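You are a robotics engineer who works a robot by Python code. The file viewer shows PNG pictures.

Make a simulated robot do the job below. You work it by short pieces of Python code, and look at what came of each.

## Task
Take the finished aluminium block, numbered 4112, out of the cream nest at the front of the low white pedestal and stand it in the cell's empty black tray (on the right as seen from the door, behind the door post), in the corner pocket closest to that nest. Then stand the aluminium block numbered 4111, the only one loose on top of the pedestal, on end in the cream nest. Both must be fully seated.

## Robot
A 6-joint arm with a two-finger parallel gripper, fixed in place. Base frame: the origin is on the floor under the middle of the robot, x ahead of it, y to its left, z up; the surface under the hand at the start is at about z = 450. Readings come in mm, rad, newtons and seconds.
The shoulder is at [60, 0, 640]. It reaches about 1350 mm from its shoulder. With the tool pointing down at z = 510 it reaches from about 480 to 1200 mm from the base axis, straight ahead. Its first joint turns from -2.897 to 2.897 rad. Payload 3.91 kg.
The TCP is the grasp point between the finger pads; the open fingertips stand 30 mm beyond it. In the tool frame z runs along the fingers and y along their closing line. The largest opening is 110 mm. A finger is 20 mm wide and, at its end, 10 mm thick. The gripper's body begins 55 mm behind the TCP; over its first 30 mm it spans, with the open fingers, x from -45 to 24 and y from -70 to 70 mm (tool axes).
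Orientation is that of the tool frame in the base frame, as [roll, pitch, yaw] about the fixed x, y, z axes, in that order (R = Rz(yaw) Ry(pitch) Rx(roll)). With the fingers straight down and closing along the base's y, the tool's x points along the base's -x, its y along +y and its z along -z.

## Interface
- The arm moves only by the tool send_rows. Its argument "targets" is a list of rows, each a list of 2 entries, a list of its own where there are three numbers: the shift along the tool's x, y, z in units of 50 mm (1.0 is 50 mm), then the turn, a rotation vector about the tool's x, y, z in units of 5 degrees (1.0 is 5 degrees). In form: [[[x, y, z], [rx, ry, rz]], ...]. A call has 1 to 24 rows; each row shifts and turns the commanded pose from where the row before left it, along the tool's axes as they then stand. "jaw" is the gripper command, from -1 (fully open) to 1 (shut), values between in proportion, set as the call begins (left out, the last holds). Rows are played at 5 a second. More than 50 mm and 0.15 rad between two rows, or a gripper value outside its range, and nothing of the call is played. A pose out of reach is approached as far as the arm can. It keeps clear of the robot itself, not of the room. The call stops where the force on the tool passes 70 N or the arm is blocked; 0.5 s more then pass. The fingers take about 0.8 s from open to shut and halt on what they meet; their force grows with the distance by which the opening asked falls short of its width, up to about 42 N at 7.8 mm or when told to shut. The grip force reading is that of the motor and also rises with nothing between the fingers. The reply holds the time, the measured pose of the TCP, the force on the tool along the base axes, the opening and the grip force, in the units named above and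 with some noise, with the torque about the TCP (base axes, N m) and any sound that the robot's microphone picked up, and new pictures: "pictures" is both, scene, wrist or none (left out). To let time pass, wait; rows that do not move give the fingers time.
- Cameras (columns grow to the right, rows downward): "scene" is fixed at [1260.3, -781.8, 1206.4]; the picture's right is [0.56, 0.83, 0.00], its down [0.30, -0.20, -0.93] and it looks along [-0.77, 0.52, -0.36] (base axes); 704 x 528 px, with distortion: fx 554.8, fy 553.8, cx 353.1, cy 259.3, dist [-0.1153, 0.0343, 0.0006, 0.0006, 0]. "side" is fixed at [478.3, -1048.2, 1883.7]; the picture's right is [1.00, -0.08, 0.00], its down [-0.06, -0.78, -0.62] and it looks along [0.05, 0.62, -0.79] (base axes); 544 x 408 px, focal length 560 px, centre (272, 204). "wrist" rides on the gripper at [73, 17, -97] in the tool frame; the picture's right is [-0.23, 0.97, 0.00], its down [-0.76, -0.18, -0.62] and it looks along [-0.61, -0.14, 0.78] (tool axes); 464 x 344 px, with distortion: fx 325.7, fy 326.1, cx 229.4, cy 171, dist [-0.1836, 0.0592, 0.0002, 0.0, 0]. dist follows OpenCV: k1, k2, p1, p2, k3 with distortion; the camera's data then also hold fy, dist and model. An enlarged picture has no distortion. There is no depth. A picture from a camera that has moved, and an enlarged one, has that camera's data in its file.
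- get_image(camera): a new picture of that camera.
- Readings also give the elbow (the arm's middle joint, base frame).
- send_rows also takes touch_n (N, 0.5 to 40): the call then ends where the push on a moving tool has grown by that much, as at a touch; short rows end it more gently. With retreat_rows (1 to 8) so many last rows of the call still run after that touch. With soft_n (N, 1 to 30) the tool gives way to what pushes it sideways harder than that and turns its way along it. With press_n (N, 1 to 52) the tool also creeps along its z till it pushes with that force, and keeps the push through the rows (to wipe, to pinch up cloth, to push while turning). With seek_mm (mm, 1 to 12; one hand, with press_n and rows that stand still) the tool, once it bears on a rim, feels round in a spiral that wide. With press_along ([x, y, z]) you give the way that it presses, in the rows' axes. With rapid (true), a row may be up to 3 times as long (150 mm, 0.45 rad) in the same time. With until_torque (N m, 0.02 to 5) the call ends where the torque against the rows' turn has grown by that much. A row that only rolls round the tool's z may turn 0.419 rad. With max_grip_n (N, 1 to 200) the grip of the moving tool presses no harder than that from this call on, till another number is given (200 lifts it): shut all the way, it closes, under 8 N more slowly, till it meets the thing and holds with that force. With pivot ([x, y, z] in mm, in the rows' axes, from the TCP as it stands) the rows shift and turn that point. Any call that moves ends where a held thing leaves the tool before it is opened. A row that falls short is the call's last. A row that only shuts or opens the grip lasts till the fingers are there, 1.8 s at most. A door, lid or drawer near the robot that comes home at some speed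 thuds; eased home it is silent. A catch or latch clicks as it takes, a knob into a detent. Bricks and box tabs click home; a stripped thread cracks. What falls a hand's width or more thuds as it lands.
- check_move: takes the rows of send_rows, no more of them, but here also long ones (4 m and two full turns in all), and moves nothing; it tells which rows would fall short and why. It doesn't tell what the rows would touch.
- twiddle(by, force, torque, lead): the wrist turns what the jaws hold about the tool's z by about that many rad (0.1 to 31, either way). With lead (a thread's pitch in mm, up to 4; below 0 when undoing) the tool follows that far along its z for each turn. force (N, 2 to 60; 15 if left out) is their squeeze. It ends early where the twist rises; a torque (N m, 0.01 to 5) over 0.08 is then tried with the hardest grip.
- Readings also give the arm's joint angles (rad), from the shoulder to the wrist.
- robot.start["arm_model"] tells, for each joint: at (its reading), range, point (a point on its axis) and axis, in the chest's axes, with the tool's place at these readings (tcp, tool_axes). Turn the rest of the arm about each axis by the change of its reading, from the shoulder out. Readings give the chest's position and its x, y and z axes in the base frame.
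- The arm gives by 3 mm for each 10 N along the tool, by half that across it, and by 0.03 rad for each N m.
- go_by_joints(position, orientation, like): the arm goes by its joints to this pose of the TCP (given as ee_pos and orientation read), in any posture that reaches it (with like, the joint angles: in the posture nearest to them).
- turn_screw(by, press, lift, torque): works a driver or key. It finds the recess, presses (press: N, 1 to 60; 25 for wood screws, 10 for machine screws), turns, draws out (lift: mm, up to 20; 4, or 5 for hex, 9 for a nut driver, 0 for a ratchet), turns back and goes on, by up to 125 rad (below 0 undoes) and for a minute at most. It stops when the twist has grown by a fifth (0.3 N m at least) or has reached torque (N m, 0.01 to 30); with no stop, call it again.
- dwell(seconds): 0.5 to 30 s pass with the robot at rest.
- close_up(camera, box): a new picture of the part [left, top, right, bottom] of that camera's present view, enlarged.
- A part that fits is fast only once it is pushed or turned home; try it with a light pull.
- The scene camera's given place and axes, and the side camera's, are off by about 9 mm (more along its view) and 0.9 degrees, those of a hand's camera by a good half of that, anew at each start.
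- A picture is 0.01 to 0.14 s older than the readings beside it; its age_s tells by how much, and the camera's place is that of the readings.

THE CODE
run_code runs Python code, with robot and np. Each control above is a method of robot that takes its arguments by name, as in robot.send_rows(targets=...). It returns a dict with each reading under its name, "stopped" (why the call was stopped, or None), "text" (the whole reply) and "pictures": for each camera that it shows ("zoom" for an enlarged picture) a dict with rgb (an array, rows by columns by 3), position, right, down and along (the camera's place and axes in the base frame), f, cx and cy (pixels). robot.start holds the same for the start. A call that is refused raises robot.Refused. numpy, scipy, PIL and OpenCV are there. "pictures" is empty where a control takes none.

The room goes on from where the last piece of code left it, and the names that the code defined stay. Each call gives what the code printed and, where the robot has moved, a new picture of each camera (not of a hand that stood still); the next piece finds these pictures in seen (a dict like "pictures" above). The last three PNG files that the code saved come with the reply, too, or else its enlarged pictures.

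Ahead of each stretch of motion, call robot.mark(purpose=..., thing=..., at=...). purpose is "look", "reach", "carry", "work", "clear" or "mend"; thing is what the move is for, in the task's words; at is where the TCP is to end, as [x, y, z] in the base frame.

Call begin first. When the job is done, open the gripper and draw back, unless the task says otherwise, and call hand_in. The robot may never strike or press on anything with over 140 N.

Request:
begin()

```text
The code runs in /workdir/runs/start0.
time: 0.0
ee_pos: [700.4, 34.1, 1078.9]
orientation: [3.139, 0.002, -3.141]
force: [0.2, 0.5, 0.3]
ft_torque: [0.0, 0.02, 0.0]
grip_width: 109.7
grip_force: 0.0
joint angles: [-0.054, 0.077, 0.0, 1.47, 0.002, 1.592, 0.056]
elbow: [149.9, 4.8, 1227.8]
chest position: [62.3, -0.0, 639.4]
chest axes: [[1.0, 0.0, -0.0034], [0.0, 1.0, -0.0001], [0.0034, 0.0001, 1.0]]
at 0 s; pictures: scene, wrist, side
```

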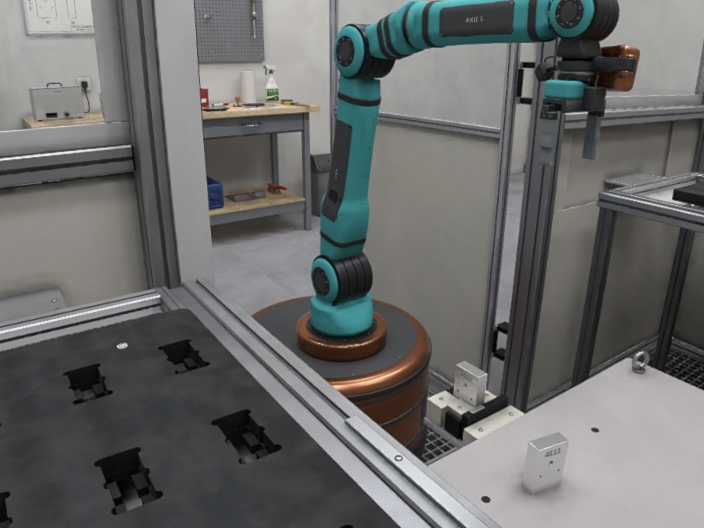

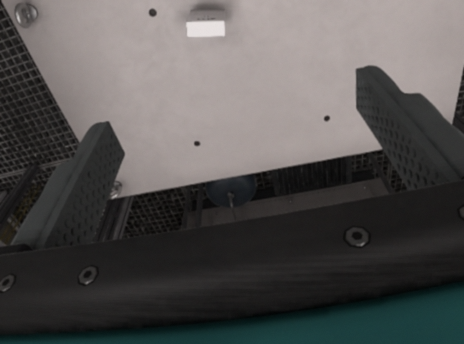

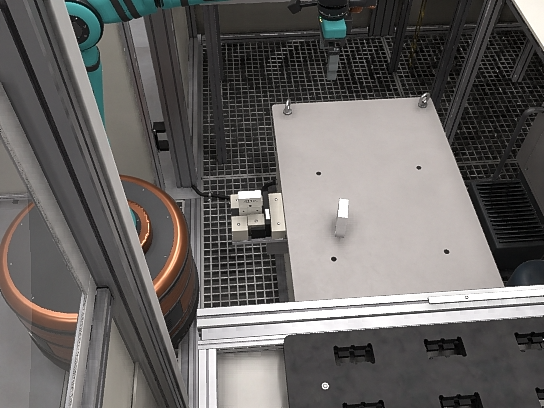

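```python
import json
print(robot.start.keys())
for k,v in robot.start.items():
    if k not in ('pictures','text'): print(k,v)
for c,p in robot.start['pictures'].items():
    print(c,{k:(v if k!='rgb' else v.shape) for k,v in p.items()})
from PIL import Image
def cu(cam,box,name):
    r=robot.close_up(camera=cam,box=box)
    p=r['pictures']['zoom']
    Image.fromarray(p['rgb']).save(name)
    print(name,{k:(v if k!='rgb' else v.shape) for k,v in p.items()})
    return p
z1=cu('scene',[410,345,540,455],'z1.png')
z2=cu('side',[215,175,305,255],'z2.png')
z3=cu('scene',[490,415,600,505],'z3.png')
```

```text
dict_keys(['stopped', 'text', 'time', 'ee_pos', 'orientation', 'force', 'ft_torque', 'grip_width', 'grip_force', 'joint angles', 'elbow', 'chest position', 'chest axes', 'pictures', 'arm_model'])
stopped None
time 0.0
ee_pos [700.4, 34.1, 1078.9]
orientation [3.139, 0.002, -3.141]
force [0.2, 0.5, 0.3]
ft_torque [0.0, 0.02, 0.0]
grip_width 109.7
grip_force 0.0
joint angles [-0.054, 0.077, 0.0, 1.47, 0.002, 1.592, 0.056]
elbow [149.9, 4.8, 1227.8]
chest position [62.3, -0.0, 639.4]
chest axes [[1.0, 0.0, -0.0034], [0.0, 1.0, -0.0001], [0.0034, 0.0001, 1.0]]
arm_model {'at': [-0.05498, 0.07592, 0.0, 1.47009, 0.0014, 1.59104, 0.05498], 'range': [[-2.86234, 2.86234], [-1.46608, 2.05949], [0.0, 0.0], [0.03491, 2.56563], [-2.86234, 2.86234], [-2.00713, 2.00713], [-3.00197, 3.00197]], 'point': [[-1.7, -0.1, -149.3], [-2.2, -0.1, 0.7], [10.7, 0.6, 178.1], [86.8, 4.8, 588.6], [260.3, 14.4, 639.8], [631.6, 34.8, 650.2], [632.2, 34.9, 580.2]], 'axis': [[0.0034, 0.0001, -1.0], [-0.0549, 0.9985, 0.0], [0.0, 0.0, 0.0], [-0.0549, 0.9985, 0.0], [0.9981, 0.0549, 0.0281], [-0.055, 0.9985, 0.0013], [0.0077, 0.0017, -1.0]], 'slides': [False, False, False, False, False, False, False], 'tcp':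 [633.2, 35.2, 445.2], 'tool_axes': [[-1.0, 0.0, -0.0077], [0.0, 1.0, 0.0017], [0.0077, 0.0017, -1.0]]}
scene {'position': array([1260.3, -781.8, 1206.4]), 'right': array([0.5618, 0.8273, 0.    ]), 'down': array([ 0.2958, -0.2009, -0.9339]), 'along': array([-0.7726,  0.5247, -0.3575]), 'f': 554.8, 'cx': 353.1, 'cy': 259.3, 'fy': 553.8, 'dist': array([-0.1153,  0.0343,  0.0006,  0.0006,  0.    ]), 'model': 'radial', 'age_s': 0.114, 'rgb': (528, 704, 3)}
wrist {'position': array([ 627.2,   52.6, 1175.8]), 'right': array([0.2269, 0.9739, 0.0033]), 'down': array([ 0.7601, -0.1792,  0.6246]), 'along': array([ 0.6088, -0.1392, -0.781 ]), 'f': 325.7, 'cx': 229.4, 'cy': 171.0, 'fy': 326.1, 'dist': array([-0.1836,  0.0592,  0.0002,  0.    ,  0.    ]), 'model': 'radial', 'age_s': 0.034, 'rgb': (344, 464, 3)}
side {'position': array([  478.3, -1048.2,  1883.7]), 'right': array([ 0.9969, -0.0785,  0.    ]), 'down': array([-0.0617, -0.7843, -0.6173]), 'along': array([ 0.0484,  0.6154, -0.7867]), 'f': 560.5, 'cx': 272.0, 'cy': 204.0, 'age_s': 0.091, 'rgb': (408, 544, 3)}
z1.png {'position': array([1260.3, -781.8, 1206.4]), 'right': array([0.5618, 0.8273, 0.    ]), 'down': array([ 0.2958, -0.2009, -0.9339]), 'along': array([-0.7726,  0.5247, -0.3575]), 'f': 2530.4, 'cx': -215.7, 'cy': -392.9, 'age_s': 0.114, 'rgb': (525, 704, 3)}
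z2.png {'position': array([  478.3, -1048.2,  1883.7]), 'right': array([ 0.9969, -0.0785,  0.    ]), 'down': array([-0.0617, -0.7843, -0.6173]), 'along': array([ 0.0484,  0.6154, -0.7867]), 'f': 2858.5, 'cx': 333.2, 'cy': 147.9, 'age_s': 0.091, 'rgb': (408, 544, 3)}
z3.png {'position': array([1260.3, -781.8, 1206.4]), 'right': array([0.5618, 0.8273, 0.    ]), 'down': array([ 0.2958, -0.2009, -0.9339]), 'along': array([-0.7726,  0.5247, -0.3575]), 'f': 2958.2, 'cx': -705.2, 'cy': -844.4, 'age_s': 0.114, 'rgb': (525, 704, 3)}
at 0 s; pictures: z1.png, z2.png, z3.png
```

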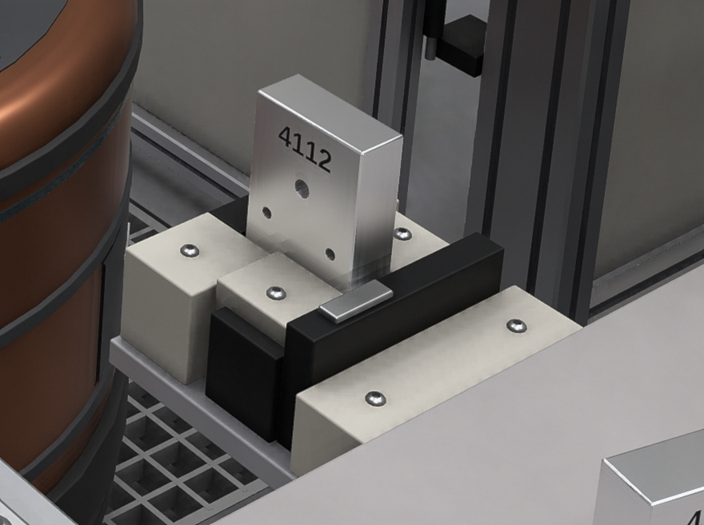

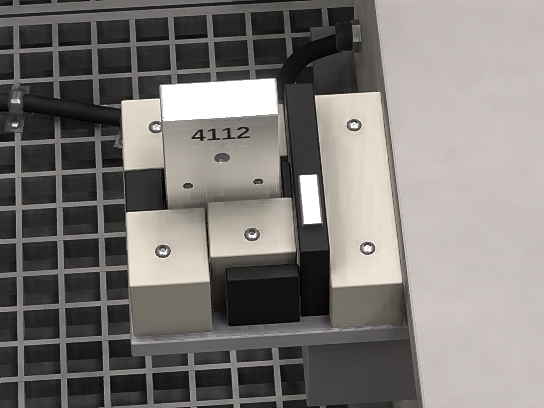

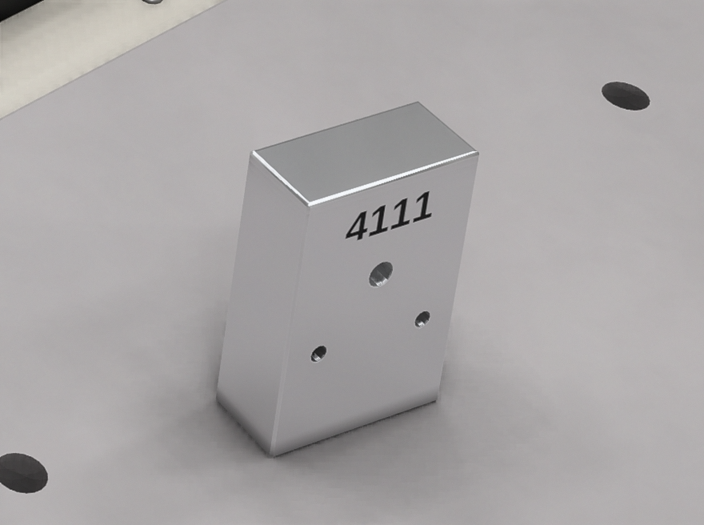

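```python
z4=cu('scene',[0,270,350,528],'z4.png')
z5=cu('side',[270,280,544,408],'z5.png')
z6=cu('side',[300,180,380,250],'z6.png')
```

```text
z4.png {'position': array([1260.3, -781.8, 1206.4]), 'right': array([0.5618, 0.8273, 0.    ]), 'down': array([ 0.2958, -0.2009, -0.9339]), 'along': array([-0.7726,  0.5247, -0.3575]), 'f': 1040.5, 'cx': 709.7, 'cy': -17.9, 'age_s': 0.114, 'rgb': (525, 704, 3)}
z5.png {'position': array([  478.3, -1048.2,  1883.7]), 'right': array([ 0.9969, -0.0785,  0.    ]), 'down': array([-0.0617, -0.7843, -0.6173]), 'along': array([ 0.0484,  0.6154, -0.7867]), 'f': 1112.8, 'cx': 4.0, 'cy': 3.0, 'age_s': 0.091, 'rgb': (408, 544, 3)}
z6.png {'position': array([  478.3, -1048.2,  1883.7]), 'right': array([ 0.9969, -0.0785,  0.    ]), 'down': array([-0.0617, -0.7843, -0.6173]), 'along': array([ 0.0484,  0.6154, -0.7867]), 'f': 3266.8, 'cx': -124.3, 'cy': 139.9, 'age_s': 0.091, 'rgb': (408, 544, 3)}
at 0 s; pictures: z4.png, z5.png, z6.png
```

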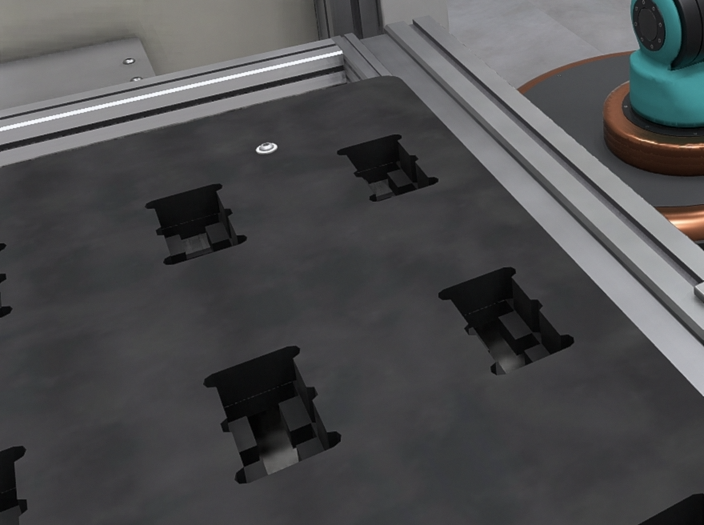

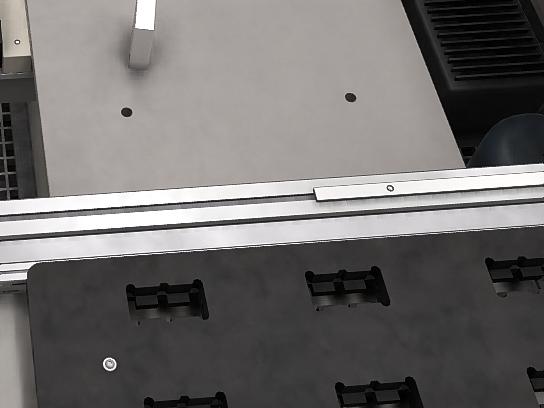

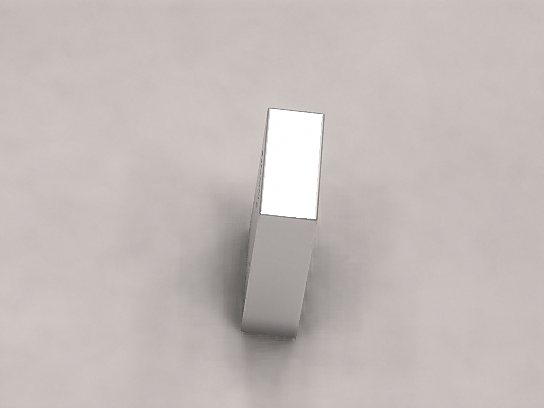

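```python
z7=cu('scene',[140,325,230,390],'z7.png')
z8=cu('side',[315,325,395,385],'z8.png')
z9=cu('scene',[195,395,300,475],'z9.png')
```

```text
z7.png {'position': array([1260.3, -781.8, 1206.4]), 'right': array([0.5618, 0.8273, 0.    ]), 'down': array([ 0.2958, -0.2009, -0.9339]), 'along': array([-0.7726,  0.5247, -0.3575]), 'f': 4143.4, 'cx': 1630.0, 'cy': -485.6, 'age_s': 0.114, 'rgb': (525, 704, 3)}
z8.png {'position': array([  478.3, -1048.2,  1883.7]), 'right': array([ 0.9969, -0.0785,  0.    ]), 'down': array([-0.0617, -0.7843, -0.6173]), 'along': array([ 0.0484,  0.6154, -0.7867]), 'f': 3811.3, 'cx': -292.4, 'cy': -822.8, 'age_s': 0.091, 'rgb': (408, 544, 3)}
z9.png {'position': array([1260.3, -781.8, 1206.4]), 'right': array([0.5618, 0.8273, 0.    ]), 'down': array([ 0.2958, -0.2009, -0.9339]), 'along': array([-0.7726,  0.5247, -0.3575]), 'f': 3433.8, 'cx': 1020.2, 'cy': -848.1, 'age_s': 0.114, 'rgb': (525, 704, 3)}
at 0 s; pictures: z7.png, z8.png, z9.png
```

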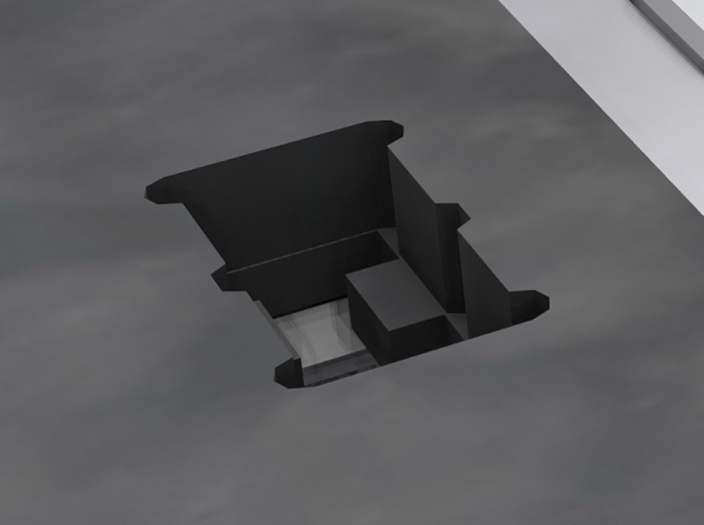

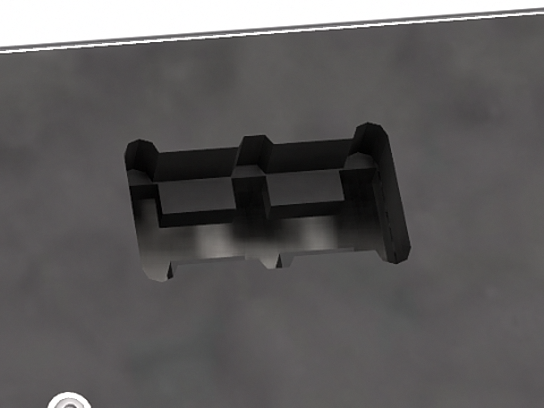

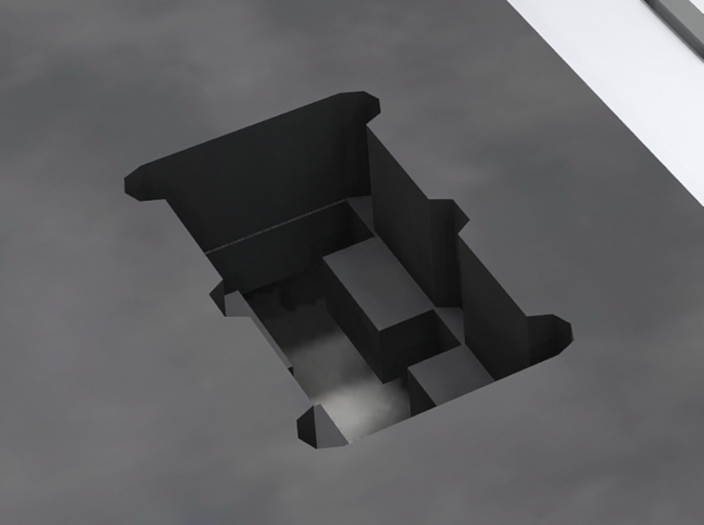

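```python
z10=cu('scene',[500,30,670,180],'z10.png')
z11=cu('side',[280,0,390,90],'z11.png')
z12=cu('wrist',[140,0,270,70],'z12.png')
```

```text
z10.png {'position': array([1260.3, -781.8, 1206.4]), 'right': array([0.5618, 0.8273, 0.    ]), 'down': array([ 0.2958, -0.2009, -0.9339]), 'along': array([-0.7726,  0.5247, -0.3575]), 'f': 1791.7, 'cx': -427.7, 'cy': 784.0, 'age_s': 0.114, 'rgb': (525, 704, 3)}
z11.png {'position': array([  478.3, -1048.2,  1883.7]), 'right': array([ 0.9969, -0.0785,  0.    ]), 'down': array([-0.0617, -0.7843, -0.6173]), 'along': array([ 0.0484,  0.6154, -0.7867]), 'f': 2540.9, 'cx': -13.6, 'cy': 924.8, 'age_s': 0.091, 'rgb': (408, 544, 3)}
z12.png {'position': array([ 627.2,   52.6, 1175.8]), 'right': array([0.2269, 0.9739, 0.0033]), 'down': array([ 0.7601, -0.1792,  0.6246]), 'along': array([ 0.6088, -0.1392, -0.781 ]), 'f': 1091.6, 'cx': 320.1, 'cy': 652.2, 'age_s': 0.034, 'rgb': (348, 464, 3)}
at 0 s; pictures: z10.png, z11.png, z12.png
```

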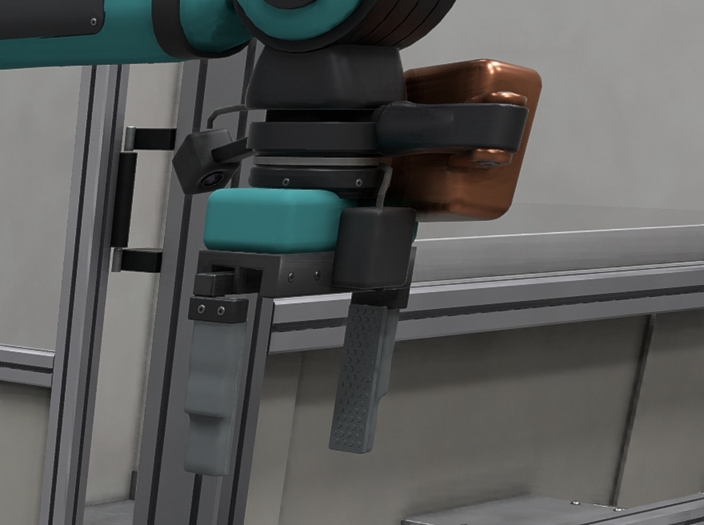

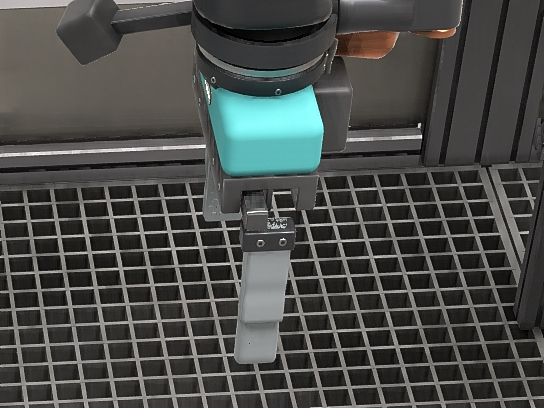

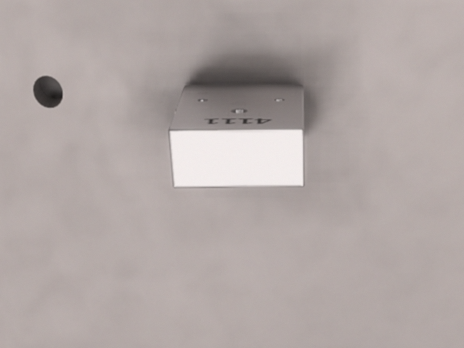

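```python
import cv2
from scipy.spatial.transform import Rotation as Rot
np.set_printoptions(precision=2,suppress=True,linewidth=150)
def ray(p,u,v):
    fy=p.get('fy',p['f'])
    if 'dist' in p and p['dist'] is not None:
        K=np.array([[p['f'],0,p['cx']],[0,fy,p['cy']],[0,0,1.]])
        x,y=cv2.undistortPointsIter(np.array([[[u,v]]],float),K,np.array(p['dist'],float),None,None,(3,100,1e-9))[0,0]
    else:
        x,y=(u-p['cx'])/p['f'],(v-p['cy'])/fy
    d=x*np.array(p['right'])+y*np.array(p['down'])+np.array(p['along'])
    return np.array(p['position'],float),d/np.linalg.norm(d)
def tri(*obs):
    A=np.zeros((3,3));b=np.zeros(3);rs=[ray(*o) for o in obs]
    for o,d in rs:
        M=np.eye(3)-np.outer(d,d);A+=M;b+=M@o
    X=np.linalg.solve(A,b)
    return X,[round(float(np.linalg.norm(np.cross(X-o,d))),1) for o,d in rs]
def onz(p,u,v,z):
    o,d=ray(p,u,v);return o+d*(z-o[2])/d[2]
def proj(p,X):
    X=np.atleast_2d(X)-np.array(p['position'])
    c=np.stack([X@p['right'],X@p['down'],X@p['along']],1)
    x,y=c[:,0]/c[:,2],c[:,1]/c[:,2]
    if 'dist' in p and p['dist'] is not None:
        k1,k2,p1,p2,k3=p['dist'];r2=x*x+y*y;s=1+k1*r2+k2*r2**2+k3*r2**3
        x,y=x*s+2*p1*x*y+p2*(r2+2*x*x),y*s+p1*(r2+2*y*y)+2*p2*x*y
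    return np.stack([p['f']*x+p['cx'],p.get('fy',p['f'])*y+p['cy']],1)
S0=robot.start['pictures']
print('4112 top')
for a,b in [((258,91),(161,121)),((298,74),(161,85)),((403,134),(276,79)),((361,153),(278,114))]:
    print(tri((z1,*a),(z2,*b)))
print('nest screws')
for a,b in [((190,250),(163,251)),((276,292),(252,234)),((375,398),(367,247)),((516,325),(354,125))]:
    print(tri((z1,*a),(z2,*b)))
print('4111 top')
for a,b,c in [((251,151),(260,214),(169,130)),((309,205),(317,219),(174,187)),((479,152),(324,113),(304,186)),((418,101),(268,108),(303,129))]:
    print(tri((z3,*a),(z6,*b)),tri((z3,*a),(z6,*b),(z12,*c)))
print('4111 bottom')
for a,b in [((217,403),(241,333)),((272,457),(296,338))]:
    print(tri((z3,*a),(z6,*b)))
print('pocket')
for a,b in [((160,191),(155,270)),((388,132),(140,152)),((533,303),(370,136)),((290,376),(396,252))]:
    print(tri((z7,*a),(z8,*b)))
print('tray screw',tri((z4,266,148),(z5,110,364)))
print('fingertip',tri((z10,203,475),(z11,255,362)))
print(proj(z10,[[700.4,34.1-60,1048.9],[700.4,34.1+60,1048.9]]),proj(z11,[[700.4,34.1-60,1048.9],[700.4,34.1+60,1048.9]]))
```

```text
4112 top
(array([458.54,  60.42, 503.03]), [0.7, 0.7])
(array([459.73,  87.99, 504.4 ]), [0.8, 0.8])
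(array([531.88,  87.81, 505.38]), [0.4, 0.4])
(array([531.11,  59.59, 504.62]), [0.2, 0.2])
nest screws
(array([454.24,  23.6 , 417.32]), [0.8, 0.8])
(array([511.27,  28.87, 422.94]), [0.4, 0.4])
(array([584.34,  24.88, 406.87]), [0.2, 0.2])
(array([584.5 , 125.62, 406.9 ]), [0.4, 0.4])
4111 top
(array([758.69, -44.34, 520.4 ]), [1.7, 1.7]) (array([758.6 , -54.98, 529.77]), [7.2, 3.0, 6.1])
(array([787.66, -50.35, 520.78]), [1.6, 1.6]) (array([787.44, -61.33, 530.5 ]), [7.2, 3.2, 6.1])
(array([803.11,  20.02, 520.34]), [1.9, 1.9]) (array([803.15,   9.48, 528.94]), [6.4, 3.3, 5.1])
(array([773.97,  26.38, 519.6 ]), [2.0, 2.0]) (array([774.2 ,  15.95, 528.08]), [6.4, 3.2, 5.1])
4111 bottom
(array([758.67, -42.82, 408.9 ]), [1.4, 1.4])
(array([787.8 , -49.89, 411.5 ]), [1.7, 1.7])
pocket
(array([ 634.87, -645.78,  861.72]), [1.8, 1.8])
(array([ 636.02, -609.43,  860.93]), [0.7, 0.7])
(array([ 702.09, -609.17,  861.03]), [0.1, 0.1])
(array([ 702.56, -645.83,  862.3 ]), [1.5, 1.5])
tray screw (array([ 605.77, -685.02,  863.64]), [2.0, 2.0])
fingertip (array([ 699.12,  -20.47, 1029.57]), [1.2, 1.2])
[[201.17 439.24]
 [346.96 416.59]] [[263.03 336.57]
 [230.65 193.77]]
at 0 s; pictures: none, as the robot has not moved
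```

```python
z13=cu('scene',[80,180,280,340],'z13.png')
z14=cu('side',[100,250,300,408],'z14.png')
Image.fromarray(S0['side']['rgb']).resize((1088,816),Image.LANCZOS).save('side2.png')
```

```text
z13.png {'position': array([1260.3, -781.8, 1206.4]), 'right': array([0.56, 0.83, 0.  ]), 'down': array([ 0.3 , -0.2 , -0.93]), 'along': array([-0.77,  0.52, -0.36]), 'f': 1761.0, 'cx': 915.3, 'cy': 260.3, 'age_s': 0.114, 'rgb': (525, 704, 3)}
z14.png {'position': array([  478.3, -1048.2,  1883.7]), 'right': array([ 1.  , -0.08,  0.  ]), 'down': array([-0.06, -0.78, -0.62]), 'along': array([ 0.05,  0.62, -0.79]), 'f': 1447.3, 'cx': 457.9, 'cy': -118.8, 'age_s': 0.091, 'rgb': (408, 544, 3)}
at 0 s; pictures: z13.png, z14.png, side2.png
```

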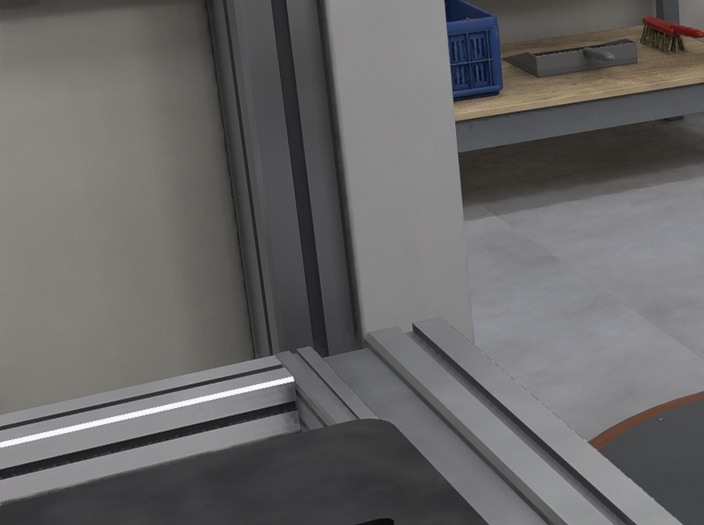

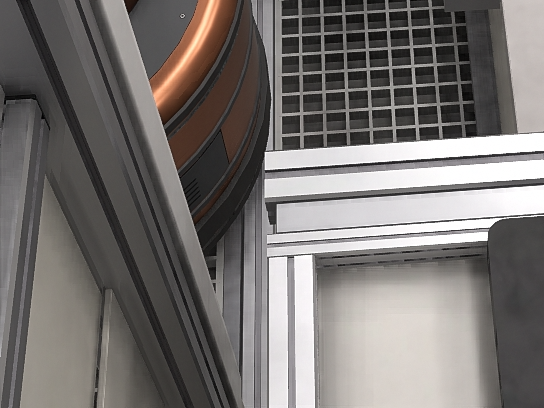

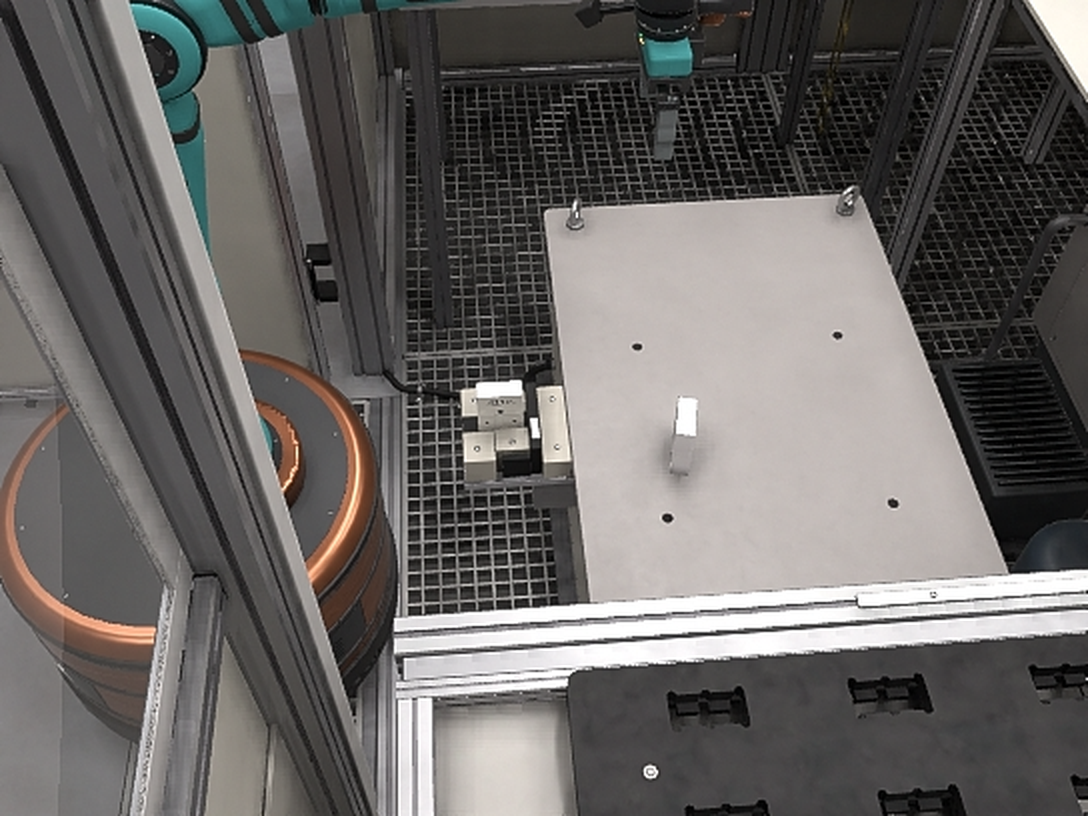

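```python
def vline(p,a,b):
    o,d1=ray(p,*a);_,d2=ray(p,*b)
    return o[:2],d1[:2]/np.linalg.norm(d1[:2]),d2[:2]/np.linalg.norm(d2[:2])
A=vline(z13,(445,0),(472,340));B=vline(z14,(125,0),(240,390));print(A,B)
def isect(o1,d1,o2,d2):
    t=np.linalg.solve(np.stack([d1,-d2],1),o2-o1);return o1+t[0]*d1
print('post',isect(A[0],A[1],B[0],B[1]),isect(A[0],A[2],B[0],B[2]))
A2=vline(z13,(322,0),(362,340));print(isect(A2[0],A2[1],B[0],B[1]))
print('rail end',tri((z13,440,318),(z14,266,152)),tri((z13,366,335),(z14,266,200)))
print('tray corner',tri((z13,383,421),(z14,493,222)))
# pedestal holes
print(tri((S0['scene'],486,499),(S0['side'],333.5,259)),tri((S0['scene'],595,430),(S0['side'],318.5,173.5)))
print('eye',tri((S0['scene'],640,368),(S0['side'],287.5,112)))
am=robot.start['arm_model']
chest=np.array(robot.start['chest position']);cax=np.array(robot.start['chest axes'])
def fk(q,pts=False):
    T=np.eye(4);P=[]
    for i in range(7):
        a=np.array(am['axis'][i]);p=np.array(am['point'][i])
        P.append((T@np.r_[p,1])[:3])
        if np.linalg.norm(a)<.5: continue
        R=Rot.from_rotvec(a/np.linalg.norm(a)*(q[i]-am['at'][i])).as_matrix()
        M=np.eye(4);M[:3,:3]=R;M[:3,3]=p-R@p;T=T@M
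    tcp=(T@np.r_[am['tcp'],1])[:3];Rt=T[:3,:3]@np.array(am['tool_axes']).T
    C=cax.T
    if pts: return [chest+C@p for p in P]+[chest+C@tcp]
    return chest+C@tcp,C@Rt
print(fk(robot.start['joint angles']));print(np.array(fk(robot.start['joint angles'],True)))
```

```text
(array([1260.3, -781.8]), array([-0.95,  0.33]), array([-0.95,  0.32])) (array([  478.3, -1048.2]), array([-0.31,  0.95]), array([-0.33,  0.94]))
post [ 280.79 -443.81] [ 265.64 -442.36]
[ 305.73 -520.12]
rail end (array([ 366.68, -491.09,  828.39]), [2.9, 2.9]) (array([ 366.86, -532.82,  828.13]), [2.6, 2.6])
tray corner (array([ 541.94, -579.04,  859.69]), [1.8, 1.8])
(array([ 742.5 , -125.48,  410.61]), [1.3, 1.3]) (array([742.21, 228.91, 410.18]), [1.8, 1.8])
eye (array([665.23, 547.42, 416.19]), [5.2, 5.2])
(array([ 697.33,   34.76, 1081.8 ]), array([[-1.,  0.,  0.],
       [ 0.,  1.,  0.],
       [-0.,  0., -1.]]))
[[  60.09   -0.11  490.11]
 [  60.1    -0.1   640.11]
 [  73.8     0.61  817.45]
 [ 151.74    4.8  1227.61]
 [ 325.47   14.24 1278.04]
 [ 696.84   34.28 1286.81]
 [ 697.06   34.41 1216.81]
 [ 697.33   34.76 1081.8 ]]
at 0 s; pictures: none, as the robot has not moved
```

```python
w1=cu('wrist',[60,100,160,175],'w1.png')
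w2=cu('wrist',[335,50,435,125],'w2.png')
z15=cu('scene',[520,90,620,175],'z15.png')
```

```text
w1.png {'position': array([ 627.2,   52.6, 1175.8]), 'right': array([0.23, 0.97, 0.  ]), 'down': array([ 0.76, -0.18,  0.62]), 'along': array([ 0.61, -0.14, -0.78]), 'f': 1375.4, 'cx': 759.4, 'cy': 324.1, 'age_s': 0.034, 'rgb': (348, 464, 3)}
w2.png {'position': array([ 627.2,   52.6, 1175.8]), 'right': array([0.23, 0.97, 0.  ]), 'down': array([ 0.76, -0.18,  0.62]), 'along': array([ 0.61, -0.14, -0.78]), 'f': 1269.4, 'cx': -421.4, 'cy': 525.9, 'age_s': 0.034, 'rgb': (348, 464, 3)}
z15.png {'position': array([1260.3, -781.8, 1206.4]), 'right': array([0.56, 0.83, 0.  ]), 'down': array([ 0.3 , -0.2 , -0.93]), 'along': array([-0.77,  0.52, -0.36]), 'f': 3218.7, 'cx': -941.1, 'cy': 1021.3, 'age_s': 0.114, 'rgb': (525, 704, 3)}
at 0 s; pictures: w1.png, w2.png, z15.png
```

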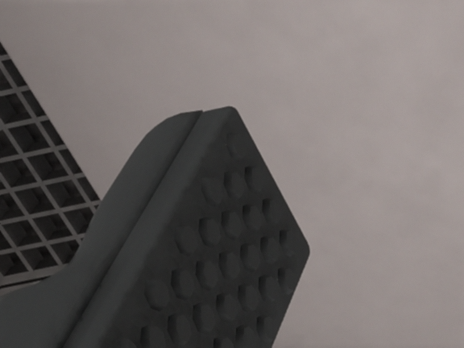

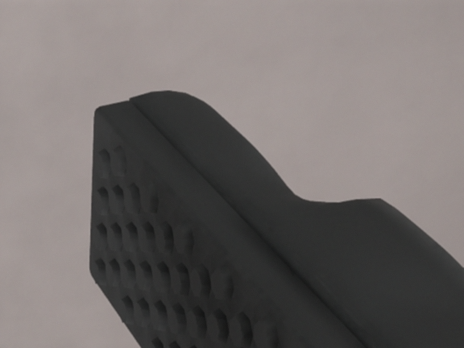

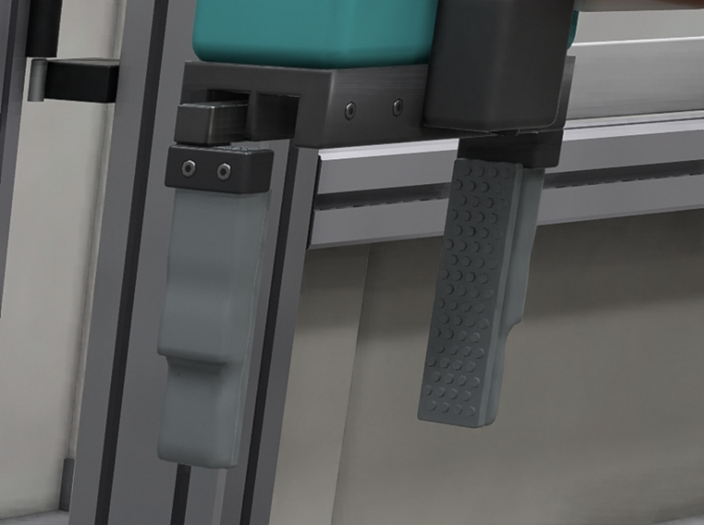

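```python
from scipy.optimize import least_squares
def pose(r): return np.array(r['ee_pos'],float),Rot.from_euler('xyz',r['orientation']).as_matrix()
P0,R0=pose(robot.start)
def T2W(P,R,x): return P+np.atleast_2d(x)@R.T
print(proj(w1,T2W(P0,R0,[[10,-55,30],[-10,-55,30]])),proj(w2,T2W(P0,R0,[[10,55,30],[-10,55,30]])),proj(z15,T2W(P0,R0,[[10,55,30],[-10,55,30]])))
def camname(p):
    q=np.array(p['position'])
    if np.linalg.norm(q-S0['scene']['position'])<1: return 'scene'
    if np.linalg.norm(q-S0['side']['position'])<1: return 'side'
    return 'wrist'
def corr(p,c):
    """c: 3 shifts (mm), 3 turns (rad) in the camera's axes"""
    A=np.stack([p['right'],p['down'],p['along']],1).astype(float)
    U,_,Vt=np.linalg.svd(A);A=U@Vt
    q=dict(p);q['position']=np.array(p['position'])+A@c[:3]
    B=A@Rot.from_rotvec(c[3:]).as_matrix()
    q['right'],q['down'],q['along']=B[:,0],B[:,1],B[:,2]
    return q
CAL={k:np.zeros(6) for k in('scene','side','wrist')}
def C(p): return corr(p,CAL[camname(p)])
OBS=[]  # (name, pic, u, v, sigma px)
KNOWN=[] # (X world, pic,u,v,sigma)
def add(name,*obs,s=1.5):
    for p,u,v in obs: OBS.append((name,p,u,v,s))
add('a1',(z1,258,91),(z2,161,121));add('a2',(z1,298,74),(z2,161,85));add('a3',(z1,403,134),(z2,276,79));add('a4',(z1,361,153),(z2,278,114))
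add('n1',(z1,190,250),(z2,163,251));add('n2',(z1,276,292),(z2,252,234));add('n3',(z1,375,398),(z2,367,247));add('n4',(z1,516,325),(z2,354,125))
add('b1',(z3,251,151),(z6,260,214),(z12,169,130));add('b2',(z3,309,205),(z6,317,219),(z12,174,187));add('b3',(z3,479,152),(z6,324,113),(z12,304,186));add('b4',(z3,418,101),(z6,268,108),(z12,303,129))
add('b5',(z3,217,403),(z6,241,333),s=3);add('b6',(z3,272,457),(z6,296,338),s=3)
add('h1',(z3,22,472),(z5,126.5,112),(z12,48,92))
add('h2',(z3,625.5,96));add('h2',(S0['side'],318.5,173.5),(S0['wrist'],197,143.5),s=.6)
OBS=[o for o in OBS if not(o[0]=='h2' and o[1] is S0['wrist'])]
for n,a,b in [('p1',(160,191),(155,270)),('p2',(388,132),(140,152)),('p3',(533,303),(370,136)),('p4',(290,376),(396,252))]: add(n,(z7,*a),(z8,*b),s=4)
add('ts',(z4,266,148),(z5,110,364),s=1)
add('h3',(z5,350.5,97.5),s=1);add('h3',(S0['wrist'],197,143.5),s=.6)
add('h4',(S0['side'],418.5,167.5),(S0['wrist'],326.5,118.5),s=.6)
for x,p,u,v in [([10,-55,30],w1,235,106),([-10,-55,30],w1,311,252),([10,55,30],w2,94,108),([-10,55,30],w2,89,272),([10,55,30],z15,417,421),([-10,55,30],z15,478,429),([0,-64,30],z11,255,362)]:
    KNOWN.append((T2W(P0,R0,x)[0],p,u,v,4))
LEVEL=[['a1','a2','a3','a4'],['b1','b2','b3','b4'],['h1','h2','h3','h4'],['p1','p2','p3','p4'],['n3','n4']]
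def BA(verbose=True):
    names=sorted({o[0] for o in OBS});ix={n:i for i,n in enumerate(names)}
    X0=np.array([tri(*[(C(o[1]),o[2],o[3]) for o in OBS if o[0]==n])[0] for n in names])
    cams=['scene','side','wrist']
    sig=np.array([[5,5,8,.009,.009,.009]]*2+[[3,3,4,.005,.005,.005]])
    def res(x):
        cal={k:x[6*i:6*i+6]*sig[i] for i,k in enumerate(cams)};X=x[18:].reshape(-1,3);r=[x[:18]];cache={}
        def cc(p):
            if id(p) not in cache: cache[id(p)]=corr(p,cal[camname(p)])
            return cache[id(p)]
        for n,p,u,v,s in OBS: r.append((proj(cc(p),X[ix[n]])[0]-[u,v])/s)
        for W,p,u,v,s in KNOWN: r.append((proj(cc(p),W)[0]-[u,v])/s)
        for L in LEVEL:
            z=np.array([X[ix[n],2] for n in L]);r.append((z-z.mean())/.5)
        return np.concatenate(r)
    x0=np.r_[np.concatenate([CAL[k]/sig[i] for i,k in enumerate(cams)]),X0.ravel()]
    s=least_squares(res,x0,loss='soft_l1',f_scale=2)
    for i,k in enumerate(cams): CAL[k]=s.x[6*i:6*i+6]*sig[i]
    X=s.x[18:].reshape(-1,3);cov=np.linalg.inv(s.jac.T@s.jac);sd=np.sqrt(np.diag(cov))[18:].reshape(-1,3)
    r=res(s.x)
    if verbose:
        print('cost',s.cost)
        for k in cams: print(k,CAL[k][:3],np.degrees(CAL[k][3:]))
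        for n in names: print(n,X[ix[n]],sd[ix[n]])
        k=18
        for o in OBS+KNOWN:
            if np.abs(r[k:k+2]).max()>1.5: print('  resid',o[0],camname(o[1]),o[2:4],r[k:k+2]*o[4])
            k+=2
    return {n:X[ix[n]] for n in names}
PT=BA()
```

```text
[[224.35 155.92]
 [304.01 299.44]] [[ 53.57 164.68]
 [ 53.62 328.72]] [[410.45 357.77]
 [471.31 367.  ]]
cost 12.15814399307856
scene [-3.49 -2.51  6.08] [1.11 0.09 0.3 ]
side [ 1.38 -1.5  -3.29] [0.35 0.11 0.04]
wrist [-2.82  4.41  3.76] [-0.25  0.14 -0.05]
a1 [464.91  43.21 544.32] [2.36 2.65 3.43]
a2 [465.51  71.09 544.52] [2.36 2.73 3.43]
a3 [535.92  71.11 544.55] [2.12 2.68 3.41]
a4 [535.45  42.79 544.42] [2.12 2.6  3.41]
b1 [757.74 -59.01 557.03] [1.84 1.95 2.9 ]
b2 [785.89 -65.12 557.04] [1.85 1.98 2.9 ]
b3 [801.13   3.44 556.98] [1.82 2.05 2.91]
b4 [772.95   9.55 556.92] [1.8  2.03 2.91]
b5 [757.34 -59.49 451.61] [2.42 3.04 4.21]
b6 [785.75 -66.57 454.04] [2.42 3.03 4.19]
h1 [ 742.39 -140.7   453.97] [2.26 2.31 3.69]
h2 [741.7  205.17 453.95] [2.3  3.43 3.76]
h3 [1089.48 -142.26  453.97] [3.38 2.98 3.75]
h4 [1088.39  203.67  454.03] [3.33 3.68 3.75]
n1 [460.41   6.89 461.66] [2.55 2.97 4.1 ]
n2 [516.03  11.93 466.51] [2.39 2.86 3.97]
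n3 [587.39   7.3  450.88] [2.27 2.71 3.95]
n4 [587.44 105.89 450.94] [2.26 3.   3.97]
p1 [ 636.27 -645.11  881.41] [2.45 3.42 2.31]
p2 [ 637.7  -609.04  881.34] [2.37 3.28 2.29]
p3 [ 703.25 -608.88  881.24] [2.31 3.26 2.29]
p4 [ 703.23 -645.35  881.39] [2.39 3.39 2.31]
ts [ 607.53 -683.55  883.5 ] [2.49 3.59 2.53]
  resid [ 710.43   89.18 1049.06] wrist (89, 272) [-0.19  6.62]
at 0 s; pictures: none, as the robot has not moved
```

```python
from scipy.interpolate import CubicSpline
from scipy.spatial.transform import Slerp
RD=np.diag([-1.,1,-1])
def Rdown(deg): return Rot.from_euler('z',deg,degrees=True).as_matrix()@RD
def jaw(w): return float(np.clip(1-2*w/110,-1,1))
def rows_from(P,R,poses):
    rows=[]
    for Q,S in poses:
        rows.append([list(map(float,R.T@(Q-P)/50)),list(map(float,Rot.from_matrix(R.T@S).as_rotvec()/np.radians(5)))]);P,R=Q,S
    return rows
def profile(n,ramp=3):
    w=np.array([min(1,(i+.6)/ramp,(n-1-i+.6)/ramp) for i in range(n)]);return np.cumsum(w)/w.sum()
def bez(ctrl,m=400):
    from math import comb
    ctrl=np.array(ctrl,float);n=len(ctrl)-1;t=np.linspace(0,1,m)[:,None]
    return sum(comb(n,i)*t**i*(1-t)**(n-i)*ctrl[i] for i in range(n+1))
def plan(curve,Ra,Rb,step=45,ramp=3,rot=(0,1),rstep=0.13):
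    curve=np.array(curve,float);s=np.r_[0,np.cumsum(np.linalg.norm(np.diff(curve,axis=0),axis=1))]
    L=s[-1];sl=Slerp([0,1],Rot.from_matrix([Ra,Rb]));ang=Rot.from_matrix(Ra.T@Rb).magnitude()
    for n in range(1,80):
        f=profile(n,ramp);g=np.clip((f-rot[0])/(rot[1]-rot[0]),0,1)
        if np.diff(np.r_[0,f]).max()*L<=step and np.diff(np.r_[0,g]).max()*ang<=rstep: break
    return [(np.array([np.interp(a*L,s,curve[:,k]) for k in range(3)]),sl(b).as_matrix()) for a,b in zip(f,g)]
def show(r):
    print({k:r[k] for k in ('stopped','time','ee_pos','orientation','force','ft_torque','grip_width','grip_force','joint angles') if k in r})
CMD=[P0.copy(),R0.copy()]
def go(poses,**kw):
    global CMD,last
    rows=rows_from(*CMD,poses)
    last=robot.send_rows(targets=rows,**kw);show(last)
    if last['stopped'] is None: CMD=[poses[-1][0].copy(),poses[-1][1].copy()]
    else: CMD=list(pose(last));print(last['text'])
    return last
def chk(poses):
    r=robot.check_move(targets=rows_from(*CMD,poses));print(len(poses),r['text'])
goal=np.array([500.5,57,600])
ps=plan(bez([CMD[0],[560,50,860],[500.5,57,720],goal]),CMD[1],Rdown(0))
chk(ps+[(np.array([500.5,57,520]),Rdown(0))])
```

```text
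16 every row is in reach
at 0 s; pictures: scene, wrist, side
```

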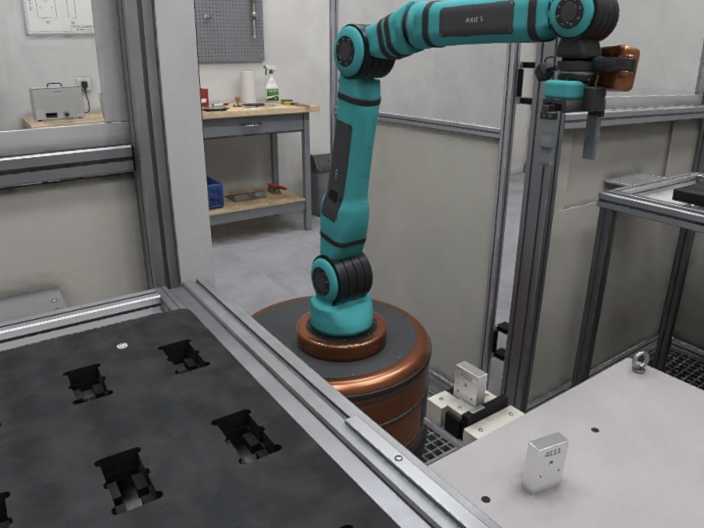

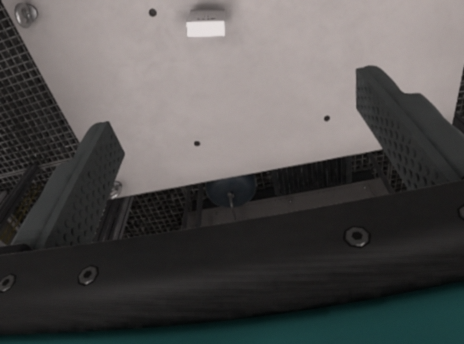

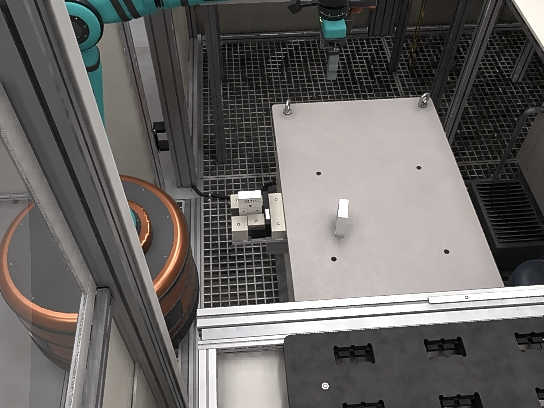

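```python
def cq(cam,box):
    return robot.close_up(camera=cam,box=box)['pictures']['zoom']
REFscene=cq('scene',[415,352,532,440]);REFside=cq('side',[210,180,300,248])
robot.mark(purpose='reach',thing='aluminium block 4112 in the cream nest',at=[500.5,57,524])
r1=go(ps,jaw=jaw(62))
h1s=cu('scene',[415,290,560,410],'h1s.png')
h1d=cu('side',[205,135,305,225],'h1d.png')
h1w=cu('wrist',[100,0,380,210],'h1w.png')
```

```text
{'stopped': None, 'time': 4.2, 'ee_pos': [500.2, 58.4, 602.0], 'orientation': [3.139, 0.0, -3.141], 'force': [-0.1, 0.6, -0.2], 'ft_torque': [0.03, -0.01, 0.01], 'grip_width': 61.9, 'grip_force': 0.0, 'joint angles': [-0.131, 0.07, 0.0, 2.456, 0.002, 0.614, 0.131]}
h1s.png {'position': array([1260.3, -781.8, 1206.4]), 'right': array([0.56, 0.83, 0.  ]), 'down': array([ 0.3 , -0.2 , -0.93]), 'along': array([-0.77,  0.52, -0.36]), 'f': 2354.7, 'cx': -228.9, 'cy': -130.8, 'age_s': 0.117, 'rgb': (525, 704, 3)}
h1d.png {'position': array([  478.3, -1048.2,  1883.7]), 'right': array([ 1.  , -0.08,  0.  ]), 'down': array([-0.06, -0.78, -0.62]), 'along': array([ 0.05,  0.62, -0.79]), 'f': 2540.9, 'cx': 349.1, 'cy': 312.8, 'age_s': 0.094, 'rgb': (408, 544, 3)}
h1w.png {'position': array([428.7,  76.6, 697.4]), 'right': array([0.23, 0.97, 0.  ]), 'down': array([ 0.76, -0.18,  0.62]), 'along': array([ 0.61, -0.14, -0.78]), 'f': 494.8, 'cx': 213.2, 'cy': 285.2, 'age_s': 0.037, 'rgb': (348, 464, 3)}
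at 4 s; pictures: scene, wrist, side, h1s.png, h1d.png, h1w.png
```

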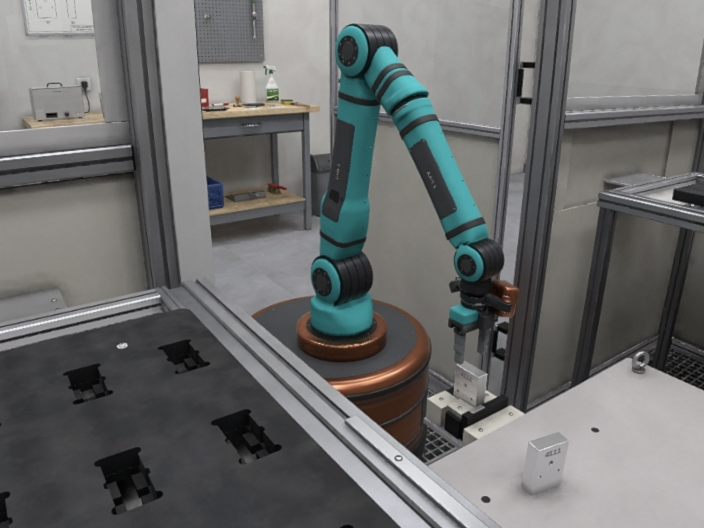

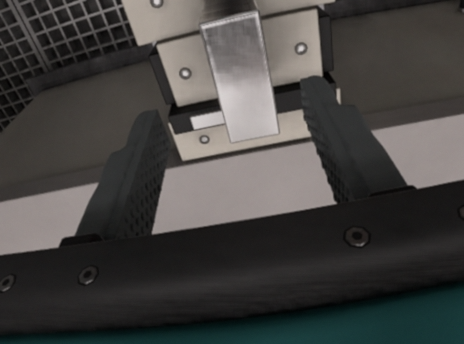

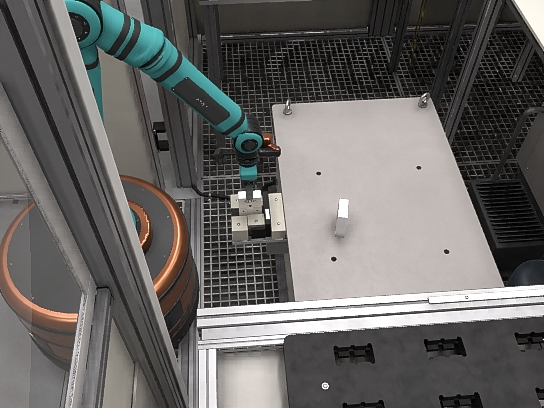

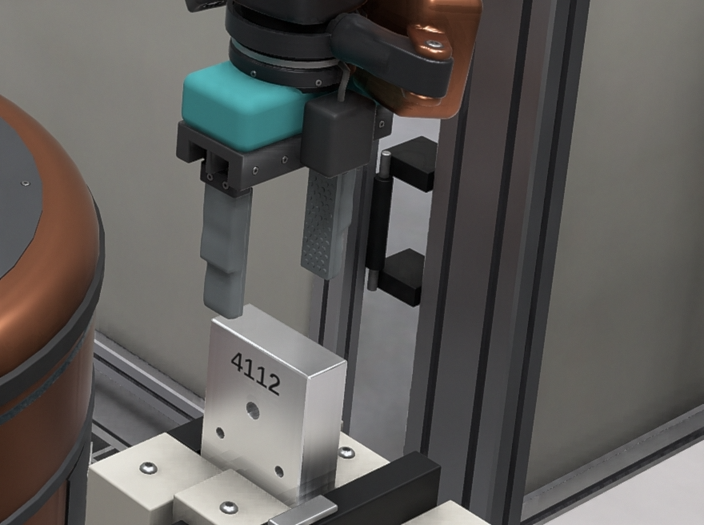

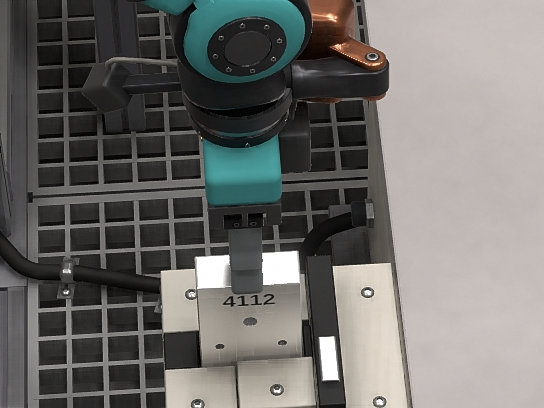

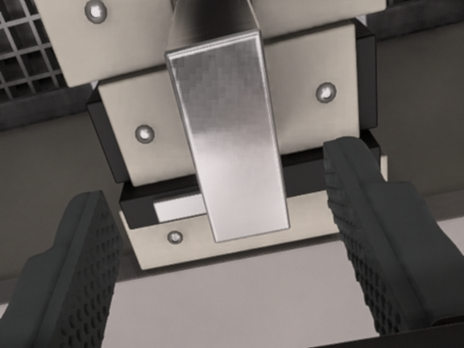

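```python
h1w2=cu('wrist',[175,0,315,105],'h1w2.png')
h1w3=cu('wrist',[130,60,350,170],'h1w3.png')
h1s2=cu('scene',[425,325,542,413],'h1s2.png')
for i in range(4):
    r=robot.get_image(camera='wrist');print(r.keys() if i==0 else '',r.get('ee_pos'),r.get('orientation'),r['pictures']['wrist']['position'],r['pictures']['wrist']['along'].tolist())
print(h1w2['position'],h1w2['along'].tolist(),r1['pictures'].keys())
```

```text
h1w2.png {'position': array([428.7,  76.6, 697.4]), 'right': array([0.23, 0.97, 0.  ]), 'down': array([ 0.76, -0.18,  0.62]), 'along': array([ 0.61, -0.14, -0.78]), 'f': 978.2, 'cx': 181.2, 'cy': 547.4, 'age_s': 0.037, 'rgb': (348, 464, 3)}
h1w3.png {'position': array([428.7,  76.6, 697.4]), 'right': array([0.23, 0.97, 0.  ]), 'down': array([ 0.76, -0.18,  0.62]), 'along': array([ 0.61, -0.14, -0.78]), 'f': 657.4, 'cx': 208.6, 'cy': 292.4, 'age_s': 0.037, 'rgb': (348, 464, 3)}
h1s2.png {'position': array([1260.3, -781.8, 1206.4]), 'right': array([0.56, 0.83, 0.  ]), 'down': array([ 0.3 , -0.2 , -0.93]), 'along': array([-0.77,  0.52, -0.36]), 'f': 3193.7, 'cx': -410.8, 'cy': -380.2, 'age_s': 0.117, 'rgb': (525, 704, 3)}
dict_keys(['stopped', 'text', 'taken', 'pictures']) None None [428.7  76.6 697.4] [0.606, -0.1417, -0.7827]
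 None None [428.7  76.6 697.4] [0.606, -0.1417, -0.7827]
 None None [428.7  76.6 697.4] [0.606, -0.1417, -0.7827]
 None None [428.7  76.6 697.4] [0.606, -0.1417, -0.7827]
[428.7  76.6 697.4] [0.606, -0.1417, -0.7827] dict_keys([])
at 4 s; pictures: h1w2.png, h1w3.png, h1s2.png
```

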